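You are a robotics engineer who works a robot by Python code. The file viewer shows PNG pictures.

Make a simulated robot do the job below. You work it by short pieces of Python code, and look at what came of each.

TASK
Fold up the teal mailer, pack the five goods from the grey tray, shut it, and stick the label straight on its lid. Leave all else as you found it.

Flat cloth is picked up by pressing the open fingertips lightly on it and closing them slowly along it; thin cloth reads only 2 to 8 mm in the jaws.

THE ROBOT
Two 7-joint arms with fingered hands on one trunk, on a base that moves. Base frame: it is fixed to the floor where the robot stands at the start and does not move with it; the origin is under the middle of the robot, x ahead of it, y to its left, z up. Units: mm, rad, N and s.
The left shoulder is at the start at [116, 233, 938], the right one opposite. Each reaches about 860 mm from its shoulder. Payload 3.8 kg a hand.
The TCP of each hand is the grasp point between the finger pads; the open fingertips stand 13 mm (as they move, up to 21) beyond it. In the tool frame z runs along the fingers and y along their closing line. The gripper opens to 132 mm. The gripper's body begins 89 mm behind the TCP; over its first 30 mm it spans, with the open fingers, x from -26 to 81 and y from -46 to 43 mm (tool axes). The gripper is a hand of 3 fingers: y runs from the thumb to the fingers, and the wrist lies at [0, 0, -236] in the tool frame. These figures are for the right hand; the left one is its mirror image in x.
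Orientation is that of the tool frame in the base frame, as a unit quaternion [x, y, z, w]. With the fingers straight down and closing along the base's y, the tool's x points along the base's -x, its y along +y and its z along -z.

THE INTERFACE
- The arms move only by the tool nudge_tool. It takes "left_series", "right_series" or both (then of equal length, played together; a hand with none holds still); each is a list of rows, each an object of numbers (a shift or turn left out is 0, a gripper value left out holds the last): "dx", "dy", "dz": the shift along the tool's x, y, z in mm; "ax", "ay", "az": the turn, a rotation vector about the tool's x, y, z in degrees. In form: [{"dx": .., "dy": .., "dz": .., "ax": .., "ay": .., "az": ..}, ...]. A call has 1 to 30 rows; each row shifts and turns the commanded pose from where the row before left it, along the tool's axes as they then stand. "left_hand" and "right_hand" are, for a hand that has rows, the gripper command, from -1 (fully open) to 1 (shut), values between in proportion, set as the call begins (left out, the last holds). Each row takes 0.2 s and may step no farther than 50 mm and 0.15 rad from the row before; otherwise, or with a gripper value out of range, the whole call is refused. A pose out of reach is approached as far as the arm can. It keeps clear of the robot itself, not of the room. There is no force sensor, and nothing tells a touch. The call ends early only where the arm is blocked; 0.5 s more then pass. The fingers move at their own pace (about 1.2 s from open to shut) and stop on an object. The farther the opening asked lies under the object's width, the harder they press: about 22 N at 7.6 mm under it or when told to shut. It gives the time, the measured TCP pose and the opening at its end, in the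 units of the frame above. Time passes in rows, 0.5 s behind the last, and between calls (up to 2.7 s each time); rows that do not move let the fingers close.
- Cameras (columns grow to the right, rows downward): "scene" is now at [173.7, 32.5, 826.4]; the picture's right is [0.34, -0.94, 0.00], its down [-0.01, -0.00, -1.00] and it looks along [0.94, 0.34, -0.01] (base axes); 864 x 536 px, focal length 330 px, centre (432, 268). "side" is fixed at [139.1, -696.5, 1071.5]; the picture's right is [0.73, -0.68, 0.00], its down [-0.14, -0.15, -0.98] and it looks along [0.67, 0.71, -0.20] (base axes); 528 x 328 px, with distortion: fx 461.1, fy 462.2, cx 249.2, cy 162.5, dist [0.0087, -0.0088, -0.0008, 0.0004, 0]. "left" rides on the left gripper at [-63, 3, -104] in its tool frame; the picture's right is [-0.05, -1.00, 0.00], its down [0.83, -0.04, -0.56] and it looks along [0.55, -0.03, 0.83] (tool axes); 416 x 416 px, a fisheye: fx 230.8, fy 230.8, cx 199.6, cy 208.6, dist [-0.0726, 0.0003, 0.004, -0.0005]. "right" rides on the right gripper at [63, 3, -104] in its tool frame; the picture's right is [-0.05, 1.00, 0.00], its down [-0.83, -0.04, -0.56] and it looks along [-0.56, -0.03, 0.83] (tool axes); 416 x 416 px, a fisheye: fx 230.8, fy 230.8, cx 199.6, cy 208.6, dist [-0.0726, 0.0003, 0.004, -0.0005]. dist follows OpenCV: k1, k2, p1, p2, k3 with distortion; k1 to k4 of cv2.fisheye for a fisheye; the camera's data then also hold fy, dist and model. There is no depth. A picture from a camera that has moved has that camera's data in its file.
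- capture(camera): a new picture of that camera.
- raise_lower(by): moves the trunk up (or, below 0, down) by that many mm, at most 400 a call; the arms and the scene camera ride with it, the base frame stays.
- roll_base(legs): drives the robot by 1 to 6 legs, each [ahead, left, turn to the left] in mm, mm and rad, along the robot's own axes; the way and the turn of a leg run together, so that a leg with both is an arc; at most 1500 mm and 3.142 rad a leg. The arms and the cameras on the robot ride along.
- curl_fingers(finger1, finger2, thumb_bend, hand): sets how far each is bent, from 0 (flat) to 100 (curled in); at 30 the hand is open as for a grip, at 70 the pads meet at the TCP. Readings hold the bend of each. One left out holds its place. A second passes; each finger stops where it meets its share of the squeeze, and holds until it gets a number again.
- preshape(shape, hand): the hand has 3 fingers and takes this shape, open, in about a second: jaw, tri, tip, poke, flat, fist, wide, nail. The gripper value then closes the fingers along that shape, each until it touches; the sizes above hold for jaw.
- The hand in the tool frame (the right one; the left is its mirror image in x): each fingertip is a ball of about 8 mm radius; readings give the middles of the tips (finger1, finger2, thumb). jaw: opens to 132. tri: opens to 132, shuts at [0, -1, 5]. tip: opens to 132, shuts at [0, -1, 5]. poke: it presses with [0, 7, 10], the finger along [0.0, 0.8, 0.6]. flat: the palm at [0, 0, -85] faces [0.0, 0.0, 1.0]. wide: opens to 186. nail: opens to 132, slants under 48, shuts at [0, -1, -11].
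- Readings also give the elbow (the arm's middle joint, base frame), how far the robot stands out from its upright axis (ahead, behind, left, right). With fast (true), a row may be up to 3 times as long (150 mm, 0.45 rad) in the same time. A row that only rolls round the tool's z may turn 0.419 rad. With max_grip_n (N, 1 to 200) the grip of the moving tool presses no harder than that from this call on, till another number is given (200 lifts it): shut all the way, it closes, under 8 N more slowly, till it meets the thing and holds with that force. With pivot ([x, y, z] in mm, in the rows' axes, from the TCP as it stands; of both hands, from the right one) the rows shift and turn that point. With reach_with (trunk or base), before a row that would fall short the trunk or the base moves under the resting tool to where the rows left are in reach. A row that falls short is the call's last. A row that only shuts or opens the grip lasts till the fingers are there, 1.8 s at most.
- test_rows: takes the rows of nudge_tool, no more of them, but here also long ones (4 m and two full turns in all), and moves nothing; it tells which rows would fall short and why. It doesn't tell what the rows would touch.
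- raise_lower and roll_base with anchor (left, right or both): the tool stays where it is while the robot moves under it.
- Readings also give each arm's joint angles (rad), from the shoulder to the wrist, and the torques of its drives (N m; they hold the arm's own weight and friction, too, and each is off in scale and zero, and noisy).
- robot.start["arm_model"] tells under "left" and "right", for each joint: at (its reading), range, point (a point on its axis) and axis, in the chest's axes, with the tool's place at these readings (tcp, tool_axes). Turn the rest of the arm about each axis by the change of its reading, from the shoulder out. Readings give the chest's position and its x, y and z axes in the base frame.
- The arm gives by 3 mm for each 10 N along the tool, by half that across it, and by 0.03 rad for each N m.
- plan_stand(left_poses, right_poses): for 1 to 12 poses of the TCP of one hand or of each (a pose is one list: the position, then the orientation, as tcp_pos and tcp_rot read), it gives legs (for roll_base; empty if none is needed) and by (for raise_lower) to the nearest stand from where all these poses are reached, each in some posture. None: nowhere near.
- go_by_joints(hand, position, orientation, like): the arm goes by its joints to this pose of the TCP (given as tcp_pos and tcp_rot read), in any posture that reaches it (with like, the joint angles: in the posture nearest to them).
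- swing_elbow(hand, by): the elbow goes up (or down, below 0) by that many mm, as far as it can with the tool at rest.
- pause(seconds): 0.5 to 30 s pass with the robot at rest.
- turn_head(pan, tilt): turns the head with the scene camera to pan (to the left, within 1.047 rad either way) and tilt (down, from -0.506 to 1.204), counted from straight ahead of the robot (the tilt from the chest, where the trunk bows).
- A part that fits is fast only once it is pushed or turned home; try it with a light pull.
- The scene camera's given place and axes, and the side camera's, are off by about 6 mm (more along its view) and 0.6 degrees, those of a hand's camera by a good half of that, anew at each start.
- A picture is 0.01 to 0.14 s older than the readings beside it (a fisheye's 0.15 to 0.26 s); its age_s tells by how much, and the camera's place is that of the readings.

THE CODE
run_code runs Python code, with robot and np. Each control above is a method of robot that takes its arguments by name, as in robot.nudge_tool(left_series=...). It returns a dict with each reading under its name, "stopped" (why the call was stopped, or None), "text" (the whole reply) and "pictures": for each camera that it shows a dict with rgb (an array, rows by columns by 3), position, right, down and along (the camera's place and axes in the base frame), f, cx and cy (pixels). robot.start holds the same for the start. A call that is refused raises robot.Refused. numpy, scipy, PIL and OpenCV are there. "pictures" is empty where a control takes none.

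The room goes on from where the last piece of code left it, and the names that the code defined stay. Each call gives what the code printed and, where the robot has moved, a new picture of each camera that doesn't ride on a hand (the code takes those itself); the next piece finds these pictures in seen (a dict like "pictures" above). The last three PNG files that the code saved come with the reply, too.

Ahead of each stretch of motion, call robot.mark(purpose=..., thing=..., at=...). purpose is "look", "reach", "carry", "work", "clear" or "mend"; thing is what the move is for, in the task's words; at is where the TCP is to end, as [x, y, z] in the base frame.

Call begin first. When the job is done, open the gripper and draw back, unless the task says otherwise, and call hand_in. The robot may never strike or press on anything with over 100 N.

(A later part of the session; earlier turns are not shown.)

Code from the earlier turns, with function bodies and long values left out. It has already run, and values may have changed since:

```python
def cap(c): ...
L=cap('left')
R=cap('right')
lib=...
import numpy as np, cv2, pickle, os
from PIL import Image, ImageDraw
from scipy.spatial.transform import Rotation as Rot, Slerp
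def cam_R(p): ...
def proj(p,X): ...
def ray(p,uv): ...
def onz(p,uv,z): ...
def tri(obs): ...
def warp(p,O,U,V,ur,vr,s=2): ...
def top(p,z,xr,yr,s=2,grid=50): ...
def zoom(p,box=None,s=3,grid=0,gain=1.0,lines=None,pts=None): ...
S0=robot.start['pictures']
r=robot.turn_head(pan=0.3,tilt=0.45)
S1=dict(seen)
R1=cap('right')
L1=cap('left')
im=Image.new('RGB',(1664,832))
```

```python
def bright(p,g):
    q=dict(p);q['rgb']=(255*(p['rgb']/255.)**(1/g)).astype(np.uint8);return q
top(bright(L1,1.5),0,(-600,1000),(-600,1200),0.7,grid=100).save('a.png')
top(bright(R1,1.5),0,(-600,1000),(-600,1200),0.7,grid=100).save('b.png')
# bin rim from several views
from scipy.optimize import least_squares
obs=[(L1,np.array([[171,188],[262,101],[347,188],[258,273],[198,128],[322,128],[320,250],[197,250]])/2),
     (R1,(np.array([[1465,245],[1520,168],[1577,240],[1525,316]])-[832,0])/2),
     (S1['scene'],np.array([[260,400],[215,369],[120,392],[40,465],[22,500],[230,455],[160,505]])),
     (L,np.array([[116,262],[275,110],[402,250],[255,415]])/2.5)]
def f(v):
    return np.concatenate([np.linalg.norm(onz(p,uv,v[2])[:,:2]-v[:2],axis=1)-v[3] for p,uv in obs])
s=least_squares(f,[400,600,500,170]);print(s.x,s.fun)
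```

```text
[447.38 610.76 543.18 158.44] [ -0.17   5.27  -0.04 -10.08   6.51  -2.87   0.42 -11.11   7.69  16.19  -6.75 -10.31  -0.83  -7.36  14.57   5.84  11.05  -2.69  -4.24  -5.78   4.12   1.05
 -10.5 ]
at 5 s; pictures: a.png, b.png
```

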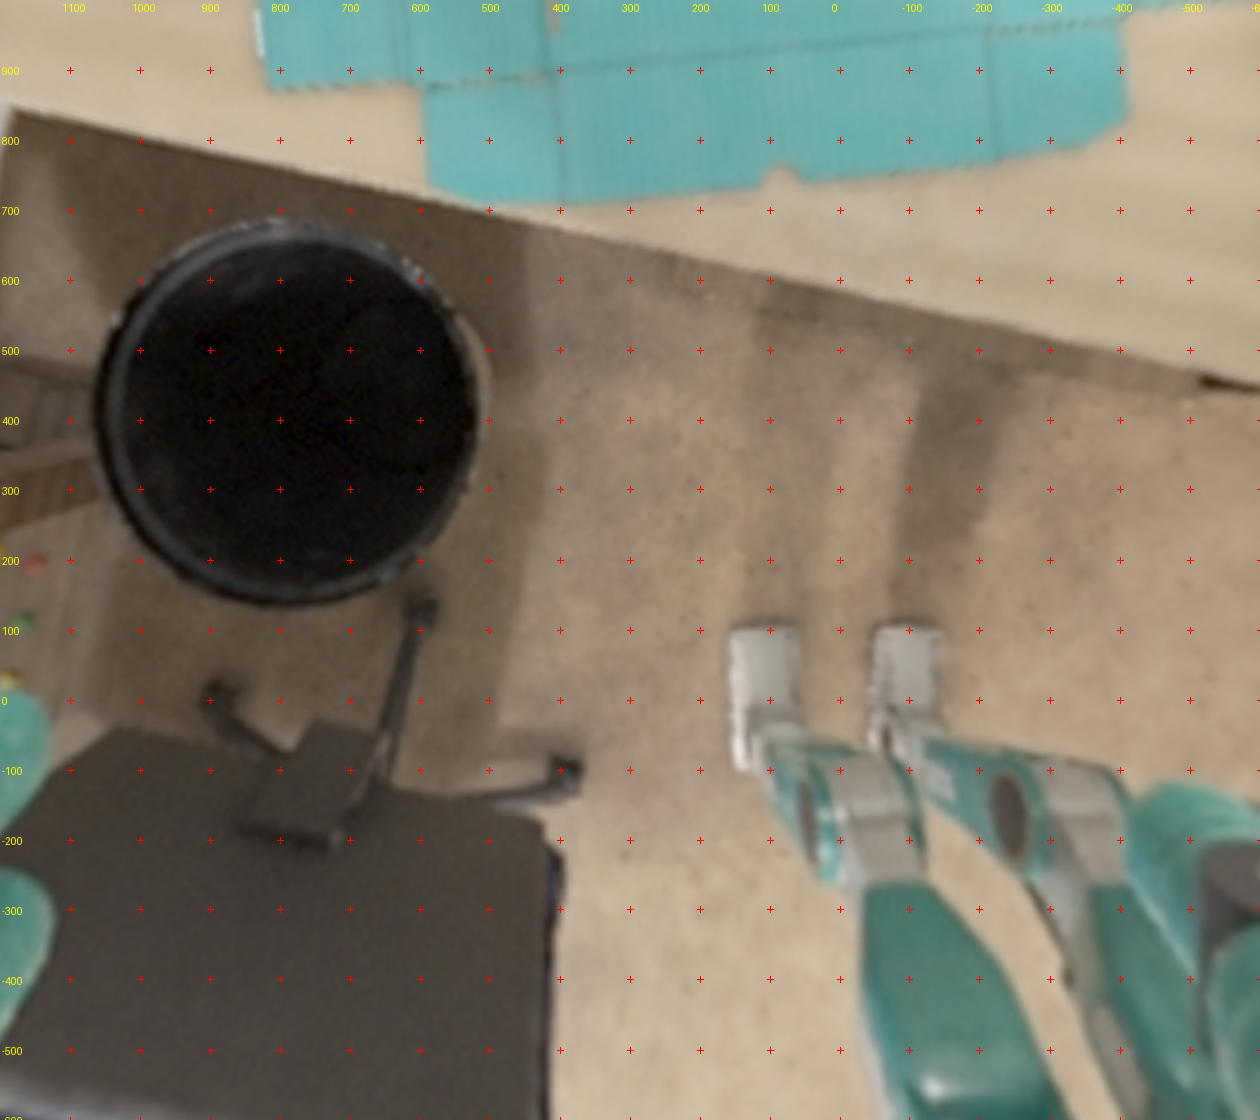

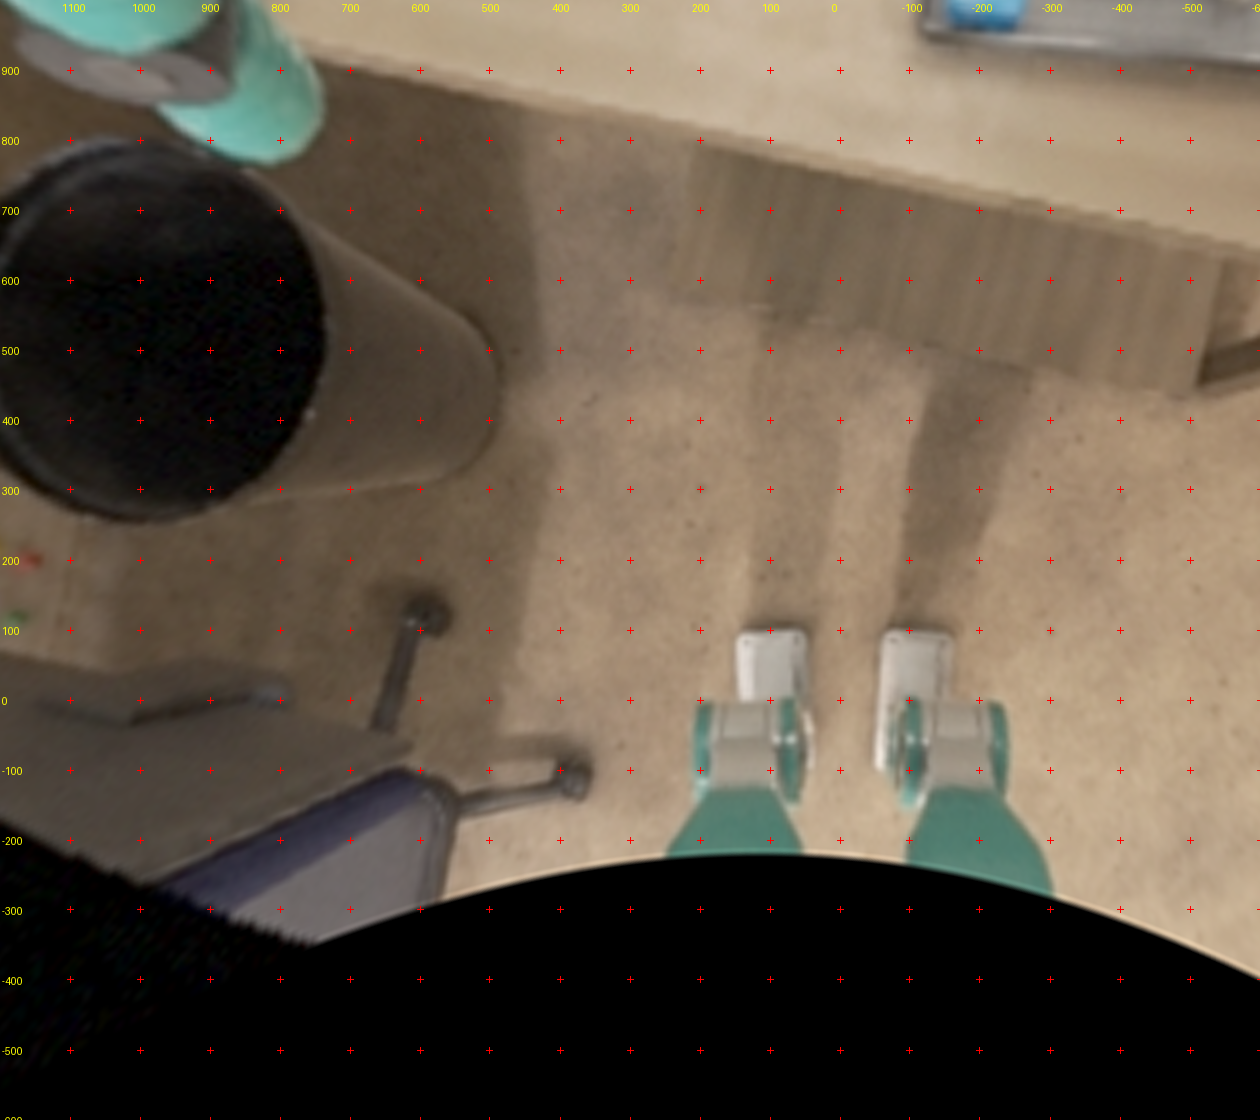

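```python
zoom(S0['scene'],(250,255,590,300),4.6,gain=1.5).save('a.png')
zoom(S1['side'],(60,140,300,215),6.5,gain=1.5).save('b.png')
print('chair top corner',tri([(L,np.array([452,868])/2.5),(L1,np.array([372,515])/2)]))
print('chair low corner',tri([(L,np.array([465,570])/2.5),(L1,np.array([376,378])/2),(R1,np.array([1408-832,45])/2)]))
zoom(S1['scene'],(540,250,864,430),4.5,gain=1.3,grid=20).save('c.png')
```

```text
chair top corner (array([ 81.41, 385.36, 872.64]), [array([0.2, 0. ]), array([-0.1, -0. ])])
chair low corner (array([ 25.22, 392.37, 414.64]), [array([ 0.2, -1.9]), array([1.2, 0.4]), array([ 1.5, -0.6])])
at 5 s; pictures: a.png, b.png, c.png
```

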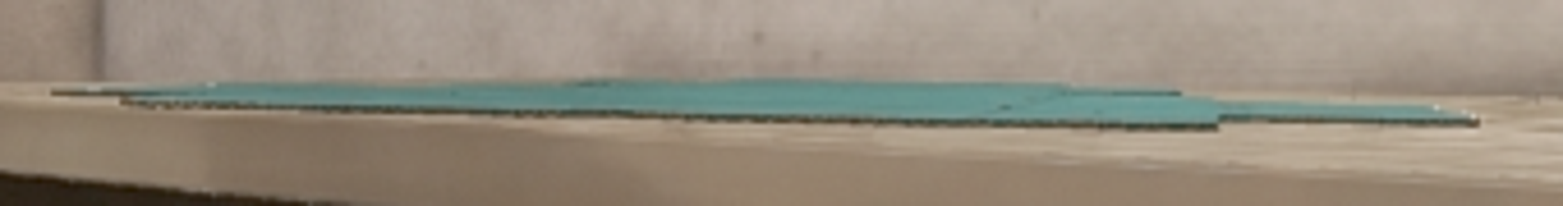

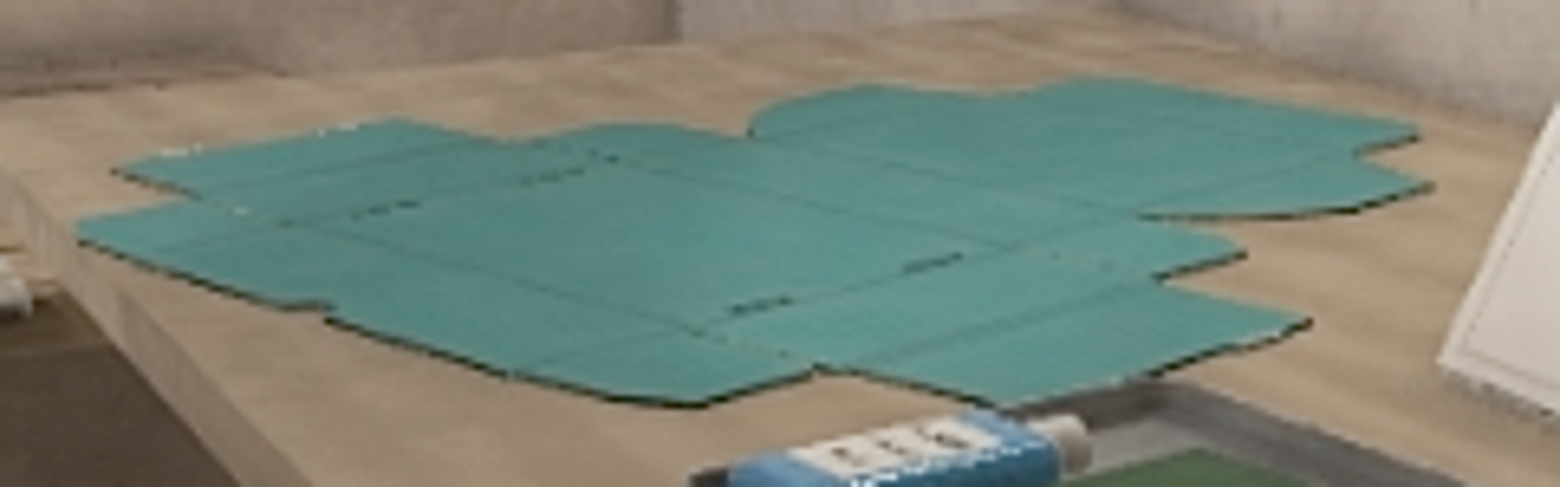

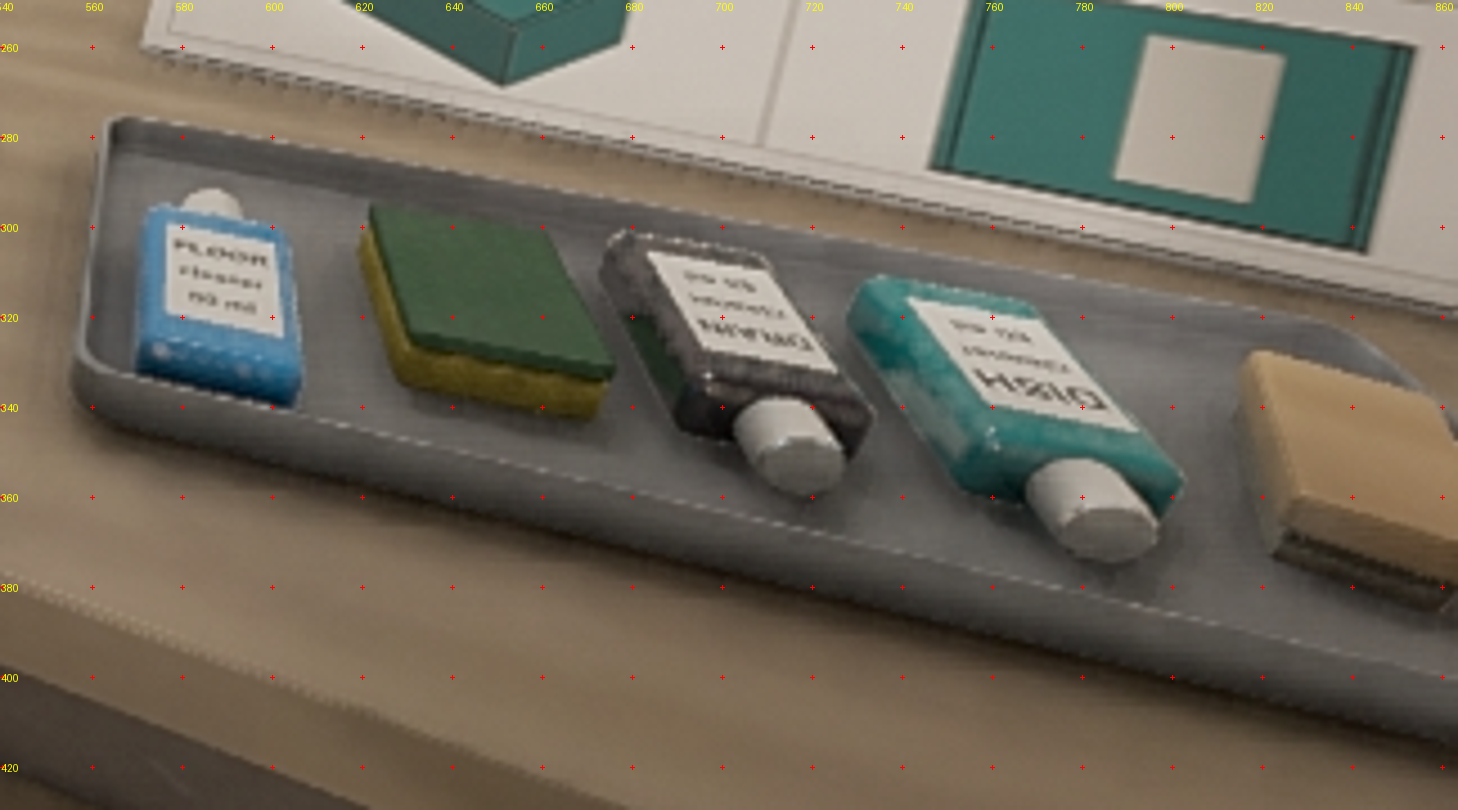

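```python
lib2 = r'''
from scipy.optimize import least_squares
AM=robot.start['arm_model']
def fk(h,q,st,pts=False):
    m=AM[h];Rm=np.eye(3);t=np.zeros(3);P=[]
    for i in range(7):
        p=np.array(m['point'][i]);a=np.array(m['axis'][i]);a=a/np.linalg.norm(a)
        P.append(Rm@p+t)
        Ri=Rot.from_rotvec(a*(q[i]-m['at'][i])).as_matrix()
        t=Rm@(p-Ri@p)+t;Rm=Rm@Ri
    C=np.array(st['chest axes']).T;c=np.array(st['chest position'])
    pos=C@(Rm@np.array(m['tcp'])+t)+c;Rr=C@Rm@np.array(m['tool_axes']).T
    if pts: return pos,Rr,np.array(P)@C.T+c
    return pos,Rr
def ik(h,pos,Rm,st,q0,wreg=0.5):
    rg=np.array(AM[h]['range'])
    def f(q):
        p,R_=fk(h,q,st)
        return np.concatenate([p-pos,200*Rot.from_matrix(R_@Rm.T).as_rotvec(),wreg*(q-q0)])
    s=least_squares(f,np.clip(q0,rg[:,0]+1e-3,rg[:,1]-1e-3),bounds=(rg[:,0],rg[:,1]))
    return s.x,np.linalg.norm(s.fun[:6])
def unit(v): v=np.array(v,float);return v/np.linalg.norm(v)
def frame(z,y):
    z=unit(z);y=np.array(y,float);y=unit(y-z*(y@z));return np.stack([np.cross(y,z),y,z],1)
def Rz(d): return Rot.from_euler('z',d,degrees=True).as_matrix()
def Ry(d): return Rot.from_euler('y',d,degrees=True).as_matrix()
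def Rx(d): return Rot.from_euler('x',d,degrees=True).as_matrix()
def quat(Rm): return [float(a) for a in Rot.from_matrix(Rm).as_quat()]
'''
open('lib2.py','w').write(lib2); exec(lib2)
st=r
for h in ('left','right'):
    p,Rm,P=fk(h,st[h+'_joint angles'],st,True);print(h,p,st[h+'_tcp_pos']);print(P)
    print(np.linalg.norm(P[3]-P[1]),np.linalg.norm(P[5]-P[3]))
# blank features in the head picture
z=lambda a,b:np.array([230+a/4.5-.5,190+b/4.5-.5])
F={'baseFR':z(975,399),'baseBR':z(1019,249),'baseBL':z(548,209),'baseFL':z(380,339),'innerRF':z(1384,431),'innerRB':z(1359,284),'innerLF':z(69,298),'innerLB':z(257,191),
'frontR':z(928,492),'frontL':z(296,420),'lidBR':z(1025,197),'lidBL':z(614,165),'lidTR':z(1050,116),'lidTL':z(703,95),'earFR':z(1149,492),'earFL':z(149,381)}
for k,v in F.items(): print(k,onz(S1['scene'],v,805)[0])
top(L1,805,(550,800),(0,600),2.5).save('a.png')
top(R1,805,(450,1150),(-600,450),1.4).save('b.png')
```

```text
left [ 450.21  366.86 1183.29] [449.4, 365.8, 1183.1]
[[   9.45  173.2  1174.34]
 [  32.92  235.33 1193.28]
 [  80.11  316.04 1217.89]
 [ 211.75  488.27 1287.32]
 [ 297.1   466.82 1334.24]
 [ 450.85  366.75 1419.59]
 [ 450.7   366.78 1364.57]]
323.7367797200411 299.04197660379447
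right [ 371.56   12.81 1209.95] [371.0, 13.8, 1211.4]
[[   9.45 -174.6  1174.34]
 [  32.2  -235.14 1198.57]
 [ 123.09 -247.97 1228.74]
 [ 335.21 -250.99 1311.36]
 [ 366.02 -169.76 1360.43]
 [ 372.41   13.37 1446.28]
 [ 372.24   13.23 1391.21]]
323.7076861187417 299.1197874773638
baseFR [677.01 150.75 805.  ]
baseBR [828.2  169.95 805.  ]
baseBL [811.1  405.93 805.  ]
baseFL [656.56 394.66 805.  ]
innerRF [696.35   4.28 805.  ]
innerRB [832.08  17.57 805.  ]
innerLF [652.58 547.38 805.  ]
innerLB [790.65 561.92 805.  ]
frontR [607.89 148.49 805.  ]
frontL [588.32 382.34 805.  ]
lidBR [898.02 183.47 805.  ]
lidBL [881.99 406.3  805.  ]
lidTR [1039.53  201.5   805.  ]
lidTL [1019.74  416.5   805.  ]
earFR [629.59  78.17 805.  ]
earFL [598.19 456.44 805.  ]
at 5 s; pictures: a.png, b.png
```

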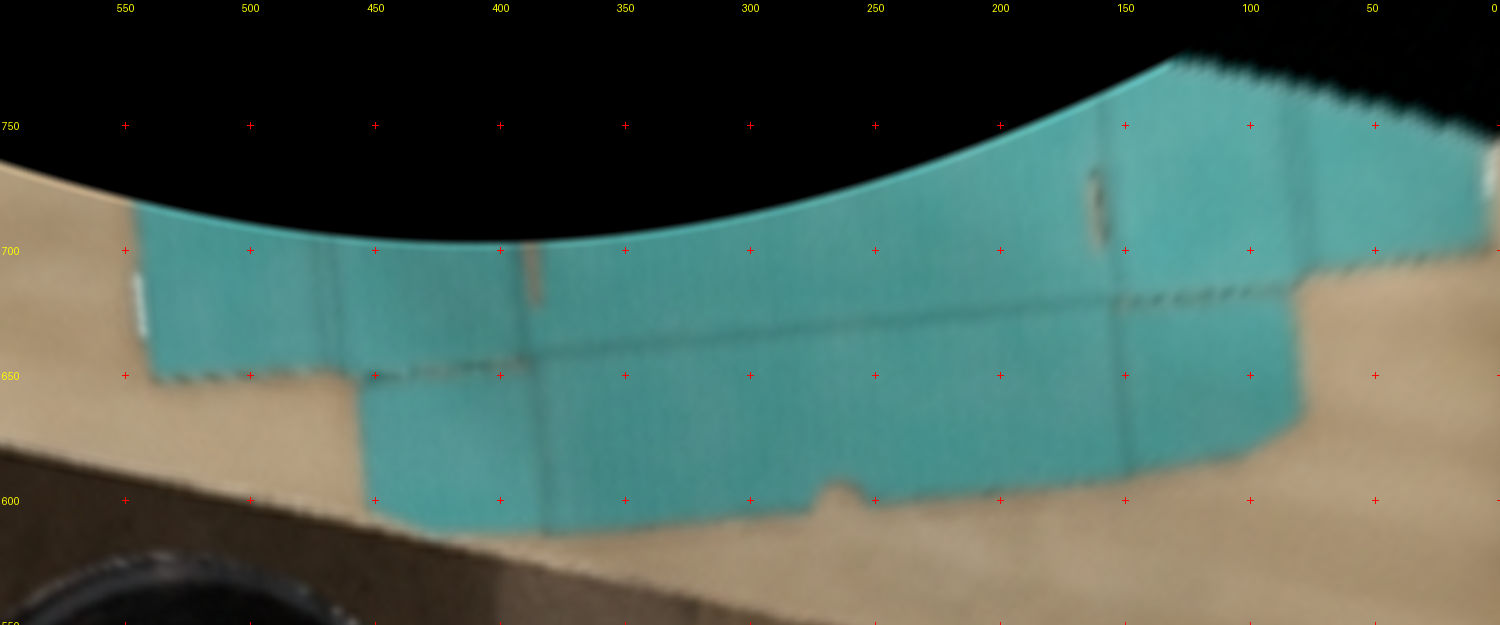

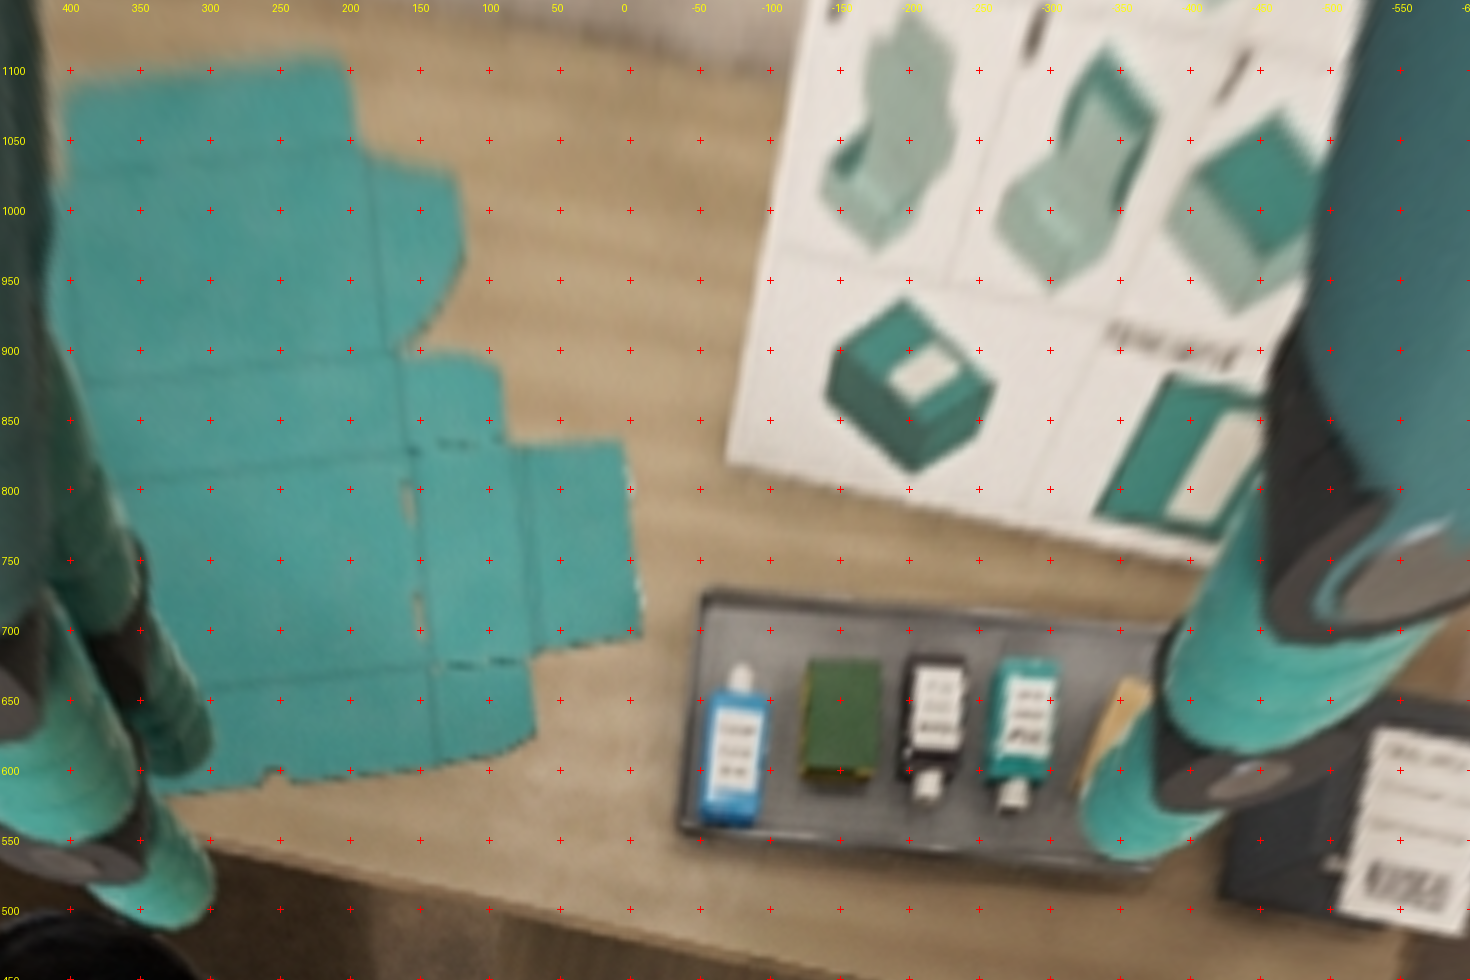

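```python
for zz in (700,800,900,1000):
    print(zz,onz(L1,np.array([[493,600],[510,700],[540,510],[500,440]])/2,zz)[:,:2].round().tolist())
# candidate stand
def chest_at(x,y,hd,st):
    s=dict(st);Rm=Rz(hd);s['chest axes']=(Rm@np.array(st['chest axes']).T).T;s['chest position']=Rm@np.array(st['chest position'])+[x,y,0];return s
BO=np.array([743,278,803.]);BR=Rz(5.3)
def Bp(u,v,w): return BO+BR@np.array([u,v,w],float)
def best_ik(h,pos,Rm,st,n=12,seed=0):
    rg=np.array(AM[h]['range']);rs=np.random.RandomState(seed);out=[]
    for i in range(n):
        q0=np.array(st[h+'_joint angles']) if i==0 else rs.uniform(rg[:,0],rg[:,1])
        q,e=ik(h,pos,Rm,st,q0,0.05)
        if e<1.5: out.append(q)
    return out
sc=chest_at(310,165,5,st)
tests=[('right',(-150,-50,8),(0,0,-1),(1,0,0)),('right',(-150,-50,8),(0,0,-1),(-1,0,0)),('right',(-150,-50,8),(.5,0,-1),(-1,0,0)),
('right',(110,-190,8),(0,.5,-1),(0,1,0)),('right',(0,-280,8),(0,.5,-1),(0,1,0)),('left',(0,280,8),(0,-.5,-1),(0,1,0)),('left',(110,190,8),(0,-.5,-1),(0,1,0)),
('left',(0,50,8),(0,0,-1),(0,1,0)),('left',(0,50,8),(0.3,-.3,-1),(0,1,0)),('right',(0,-50,8),(0,0,-1),(0,1,0)),('right',(0,-160,30),(0,1,-1),(1,0,0)),('left',(0,160,30),(0,-1,-1),(1,0,0))]
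for h,p,z_,y_ in tests:
    q,e=ik(h,Bp(*p),BR@frame(z_,y_),sc,np.array(st[h+'_joint angles']),0.3)
    print(h,p,z_,y_,round(e,1),q,fk(h,q,sc,True)[2][3].round())
```

```text
700 [[-387.0, 104.0], [-1159.0, -140.0], [-78.0, 75.0], [84.0, 187.0]]
800 [[-233.0, 150.0], [-874.0, -53.0], [23.0, 125.0], [157.0, 218.0]]
900 [[-80.0, 196.0], [-589.0, 35.0], [124.0, 176.0], [230.0, 250.0]]
1000 [[73.0, 241.0], [-304.0, 122.0], [224.0, 227.0], [303.0, 282.0]]
right (-150, -50, 8) (0, 0, -1) (1, 0, 0) 0.0 [ 1.11  0.36 -1.2   1.96  1.03 -1.75  1.68] [ 633.  -80. 1008.]
right (-150, -50, 8) (0, 0, -1) (-1, 0, 0) 0.0 [ 1.48  0.44 -1.54  1.96  1.26 -1.37 -1.29] [ 678.  -66. 1116.]
right (-150, -50, 8) (0.5, 0, -1) (-1, 0, 0) 0.0 [ 1.71  0.25 -1.86  2.15  0.85 -1.46 -0.71] [ 675.   13. 1162.]
right (110, -190, 8) (0, 0.5, -1) (0, 1, 0) 0.0 [ 1.15  0.71 -1.    1.19  1.6  -1.2  -1.03] [ 641. -182. 1065.]
right (0, -280, 8) (0, 0.5, -1) (0, 1, 0) 0.0 [ 0.88  1.11 -0.93  1.72  1.62 -1.11 -0.95] [ 562. -304. 1080.]
left (0, 280, 8) (0, -0.5, -1) (0, 1, 0) 0.0 [ 0.85  1.35 -1.02  1.5  -1.18  1.09 -1.42] [ 432.  704. 1130.]
left (110, 190, 8) (0, -0.5, -1) (0, 1, 0) 0.0 [ 1.09  0.95 -1.    1.09 -1.34  1.24 -1.36] [ 536.  625. 1087.]
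left (0, 50, 8) (0, 0, -1) (0, 1, 0) 0.0 [ 1.23  0.79 -1.23  1.73 -1.87  1.45 -0.38] [ 578.  576. 1092.]
left (0, 50, 8) (0.3, -0.3, -1) (0, 1, 0) 0.0 [ 0.94  0.96 -1.05  2.01 -2.17  1.15 -0.39] [ 507.  637. 1057.]
right (0, -50, 8) (0, 0, -1) (0, 1, 0) 0.0 [ 1.43  0.4  -1.36  1.43  1.33 -1.41 -0.25] [ 674.  -57. 1101.]
right (0, -160, 30) (0, 1, -1) (1, 0, 0) 0.0 [ 0.84  0.92 -0.86  1.7   1.72 -0.97  0.61] [ 572. -266. 1033.]
left (0, 160, 30) (0, -1, -1) (1, 0, 0) 0.0 [ 0.62  1.09 -0.59  1.57 -1.22  1.18 -2.9 ] [ 427.  679. 1044.]
at 5 s; pictures: none, as the robot has not moved
```

```python
lib3 = r'''
from scipy.interpolate import PchipInterpolator, CubicSpline
CMD={};LOG=[]
def meas(h,s=None):
    s=s or ST; return np.array(s[h+'_tcp_pos'],float),Rot.from_quat(s[h+'_tcp_rot']).as_matrix()
def upd(r,sync=()):
    global ST
    ST=r;LOG.append({k:v for k,v in r.items() if k!='pictures'})
    for h in sync: CMD[h]=meas(h)
    return r
def rows_of(h,poses,start=None):
    p0,R0=start or CMD[h];out=[]
    for p,Rm in poses:
        d=R0.T@(np.array(p)-p0);a=Rot.from_matrix(R0.T@Rm).as_rotvec(degrees=True)
        out.append(dict(dx=float(d[0]),dy=float(d[1]),dz=float(d[2]),ax=float(a[0]),ay=float(a[1]),az=float(a[2])))
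        p0,R0=np.array(p,float),Rm
    return out
def ang(Ra,Rb): return np.linalg.norm(Rot.from_matrix(Ra.T@Rb).as_rotvec())
def curve(wps,step=35,astep=0.12,n=None,ease=0.5):
    """smooth path through the poses wps (the first is the start); gives the row poses"""
    P=np.array([w[0] for w in wps],float);Rs=[w[1] for w in wps]
    c=[max(np.linalg.norm(P[i+1]-P[i])/step,ang(Rs[i],Rs[i+1])/astep,1e-3) for i in range(len(P)-1)]
    t=np.concatenate([[0],np.cumsum(c)]);f=PchipInterpolator(t,P);sl=Slerp(t,Rot.from_matrix(np.array(Rs)))
    N=n or max(1,int(np.ceil(t[-1]*(1+ease*0.5)-1e-6)))
    while True:
        s=np.arange(1,N+1)/N;s=(1-ease)*s+ease*(3*s*s-2*s**3);tt=np.clip(s*t[-1],0,t[-1])
        out=list(zip(f(tt),sl(tt).as_matrix()));al=[wps[0]]+out
        if all(np.linalg.norm(al[i+1][0]-al[i][0])<49 and ang(al[i][1],al[i+1][1])<0.147 for i in range(N)): return out
        N+=1
def to(h,*wps,**k): return curve([CMD[h]]+list(wps),**k)
def both(lw,rw,**k):
    a=to('left',*lw,**k);b=to('right',*rw,**k);n=max(len(a),len(b));k=dict(k,n=n)
    return to('left',*lw,**k),to('right',*rw,**k)
def pad(a,b):
    n=max(len(a),len(b));return a+[a[-1]]*(n-len(a)),b+[b[-1]]*(n-len(b))
def rep(hs=('left','right')):
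    print('t',ST['t'],'stopped:',ST['stopped'])
    for h in hs:
        p,Rm=meas(h);e=Rot.from_matrix(Rm@CMD[h][1].T).as_rotvec(degrees=True)
        print(h,'tcp',p,'box',Bi(p).round(1),'err(box axes)',(BR.T@(p-CMD[h][0])).round(1),'rot',(BR.T@e).round(1),'gap',ST[h+'_finger_gap'],ST[h+'_shape'],ST[h+'_bend'])
        print('   tips(box)',[Bi(p+Rm@np.array(t)).round(1).tolist() for t in ST[h+'_fingertips']],'q',ST[h+'_joint angles'],'tau',ST[h+'_joint torques'])
def Bi(p): return BR.T@(np.array(p)-BO)
def test(left=None,right=None):
    res=[];kw={}
    for h,P in (('left',left),('right',right)):
        if P:
            if len(P)>30: P=[P[int(round(i))] for i in np.linspace(0,len(P)-1,30)]
            kw[h+'_series']=rows_of(h,P)
    r=robot.test_rows(**kw);print(r['text']);return r
def mv(left=None,right=None,lh=None,rh=None,show=True,**kw):
    if left and right: left,right=pad(list(left),list(right))
    n=len(left or right);k=-(-n//30);m=-(-n//k)
    for i in range(0,n,m):
        a=dict(kw)
        if left: a['left_series']=rows_of('left',left[i:i+m])
        if right: a['right_series']=rows_of('right',right[i:i+m])
        if i==0:
            if lh is not None: a['left_hand']=float(lh)
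            if rh is not None: a['right_hand']=float(rh)
        r=upd(robot.nudge_tool(**a))
        if left: CMD['left']=left[i:i+m][-1]
        if right: CMD['right']=right[i:i+m][-1]
        if r['stopped']:
            print('STOPPED',r['stopped']);print(r['text']);break
    if show: rep()
    return r
def mark(purpose,thing,p): robot.mark(purpose=purpose,thing=thing,at=[float(round(a,1)) for a in p])
PICS={}
def snap(name,cams=('scene','side','left','right')):
    d={c:cap(c) for c in cams};d['st']={k:v for k,v in ST.items() if k!='pictures'};PICS[name]=d
    pickle.dump(d,open('snap_%s.pk'%name,'wb'));return d
def pair(a,b,fn):
    im=Image.new('RGB',(a.size[0]+b.size[0],max(a.size[1],b.size[1])));im.paste(a,(0,0));im.paste(b,(a.size[0],0));im.save(fn)
'''
open('lib3.py','w').write(lib3); exec(lib3)
upd(r,('left','right'));snap('p1')
mark('reach','teal mailer',[620,235,1211])
r=upd(robot.roll_base(legs=[[256,165,0.10]]),('left','right'))
print(r['text'])
r=upd(robot.turn_head(pan=0.08,tilt=0.55),('left','right'))
print(r['text'])
d=snap('p2')
pair(zoom(d['left'],None,2),zoom(d['right'],None,2),'a.png')
```

```text
t: 7.7
left_tcp_pos: [664.9, 581.5, 1184.0]
left_tcp_rot: [-0.047, 0.999, 0.002, 0.0]
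left_finger_gap: 132.1
left_shape: jaw
left_bend: [30.0, 30.0, 30.0]
left_fingertips: [[-12.2, 73.8, 4.8], [11.3, 73.7, 5.7], [0.1, -75.5, 3.6]]
left_joint angles: [1.723, 1.408, -0.986, 1.508, -1.316, 2.009, -0.99]
left_joint torques: [12.19, 4.0, 5.91, -1.01, -0.04, 0.01, 0.02]
left_elbow: [418.5, 683.3, 1288.5]
right_tcp_pos: [620.3, 221.9, 1211.6]
right_tcp_rot: [-0.046, 0.999, 0.0, 0.0]
right_finger_gap: 131.7
right_shape: jaw
right_bend: [30.0, 30.0, 30.0]
right_fingertips: [[11.9, 73.6, 4.7], [-12.2, 73.6, 5.1], [-0.1, -75.2, 4.2]]
right_joint angles: [1.997, 0.567, -0.89, 1.529, 1.906, -2.011, -0.033]
right_joint torques: [14.31, 5.14, 5.72, -1.47, -0.1, 0.08, 0.01]
right_elbow: [608.2, -42.6, 1314.1]
trunk travel left (down, up): [-474.0, 7.0]
robot x, y, heading: [254.1, 178.0, 0.092]
stands out: [536.0, 280.0, 554.0, 319.0]
chest position: [240.8, 174.0, 1179.6]
chest axes: [[0.9833, 0.091, -0.1575], [-0.0921, 0.9957, 0.0003], [0.1568, 0.0142, 0.9875]]
head pan, tilt: [0.3, 0.452]
t: 8.8
left_tcp_pos: [666.6, 582.2, 1183.7]
left_tcp_rot: [-0.047, 0.999, 0.002, -0.001]
left_finger_gap: 132.1
left_shape: jaw
left_bend: [30.0, 30.0, 30.0]
left_fingertips: [[-12.2, 73.8, 4.8], [11.3, 73.7, 5.7], [0.1, -75.5, 3.6]]
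left_joint angles: [1.723, 1.408, -0.986, 1.508, -1.316, 2.009, -0.99]
left_joint torques: [12.5, 3.86, 6.07, -1.07, 0.0, 0.09, 0.03]
left_elbow: [418.5, 683.3, 1288.5]
right_tcp_pos: [620.9, 222.7, 1211.9]
right_tcp_rot: [-0.046, 0.999, 0.0, -0.001]
right_finger_gap: 131.7
right_shape: jaw
right_bend: [30.0, 30.0, 30.0]
right_fingertips: [[11.9, 73.6, 4.7], [-12.2, 73.6, 5.1], [-0.1, -75.2, 4.2]]
right_joint angles: [1.997, 0.567, -0.89, 1.529, 1.906, -2.011, -0.033]
right_joint torques: [14.81, 4.98, 5.82, -1.47, -0.04, 0.01, 0.02]
right_elbow: [610.2, -43.7, 1311.7]
trunk travel left (down, up): [-474.0, 7.0]
robot x, y, heading: [254.3, 178.1, 0.092]
stands out: [537.0, 280.0, 554.0, 319.0]
chest position: [241.5, 174.6, 1177.2]
chest axes: [[0.9832, 0.091, -0.1581], [-0.0922, 0.9957, 0.0], [0.1574, 0.0146, 0.9874]]
head pan, tilt: [0.082, 0.548]
at 9 s; pictures: scene, side, a.png
```

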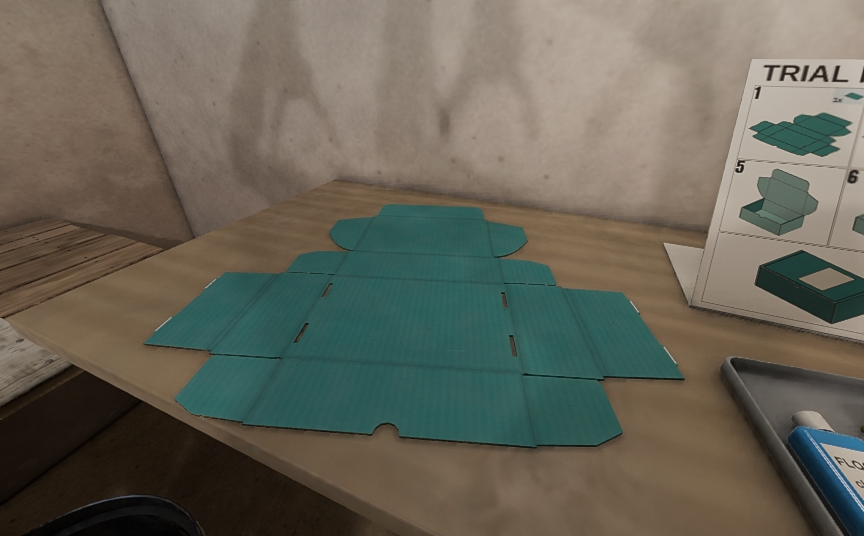

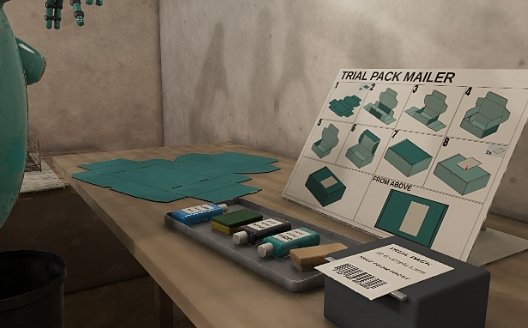

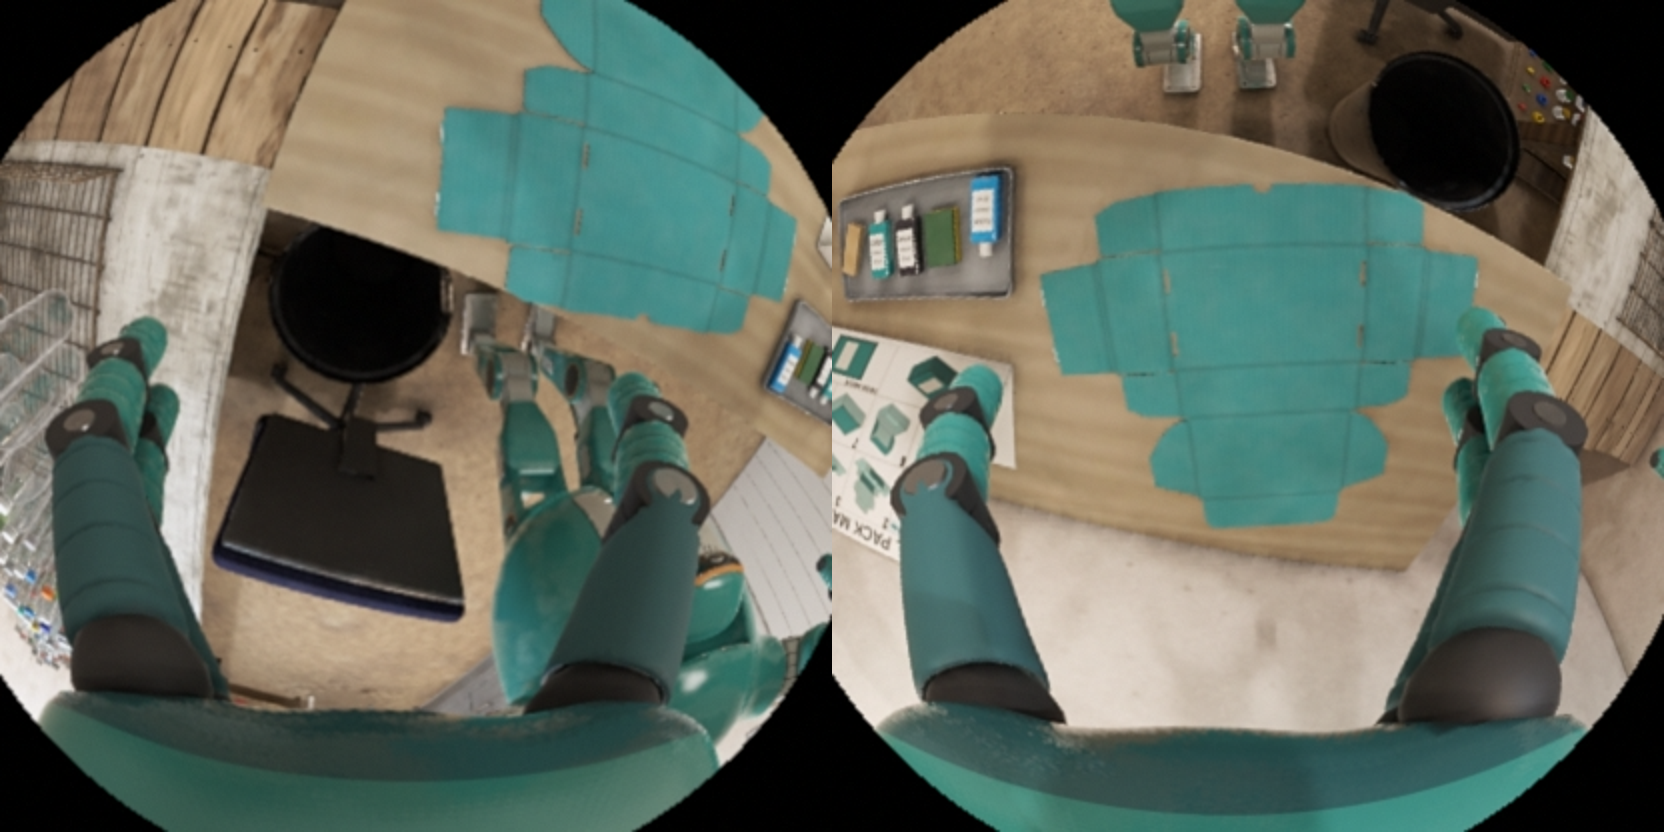

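```python
def btop(p,w,ur,vr,s=2,grid=20,gain=1.0,lines=None):
    q=bright(p,gain) if gain!=1 else p
    im=warp(q,Bp(0,0,w),-BR[:,1],-BR[:,0],(-vr[1],-vr[0]),(-ur[1],-ur[0]),s)
    im=Image.fromarray(im);d=ImageDraw.Draw(im)
    if grid:
        for x in range(int(np.ceil(ur[0]/grid)*grid),int(ur[1]),grid):
            v=(ur[1]-x)*s;d.text((2,v-5),str(x),fill=(255,255,0))
            for y in range(int(np.ceil(vr[0]/grid)*grid),int(vr[1]),grid):
                u=(vr[1]-y)*s;d.point([u,v,u+1,v,u,v+1,u-1,v,u,v-1],fill=(255,0,0))
        for y in range(int(np.ceil(vr[0]/grid)*grid),int(vr[1]),grid):
            d.text(((vr[1]-y)*s-8,2),str(y),fill=(255,255,0))
    for L_ in (lines or []): d.line([((vr[1]-a[1])*s,(ur[1]-a[0])*s) for a in L_],fill=(255,60,255))
    return im
d=PICS['p2']
btop(d['scene'],2,(-170,380),(-300,300),2.5,gain=1.4).save('a.png')
btop(d['right'],2,(-170,380),(-300,300),2.5).save('b.png')
btop(d['left'],2,(-170,380),(-300,300),2.5).save('c.png')
```

```text
at 9 s; pictures: a.png, b.png, c.png
```

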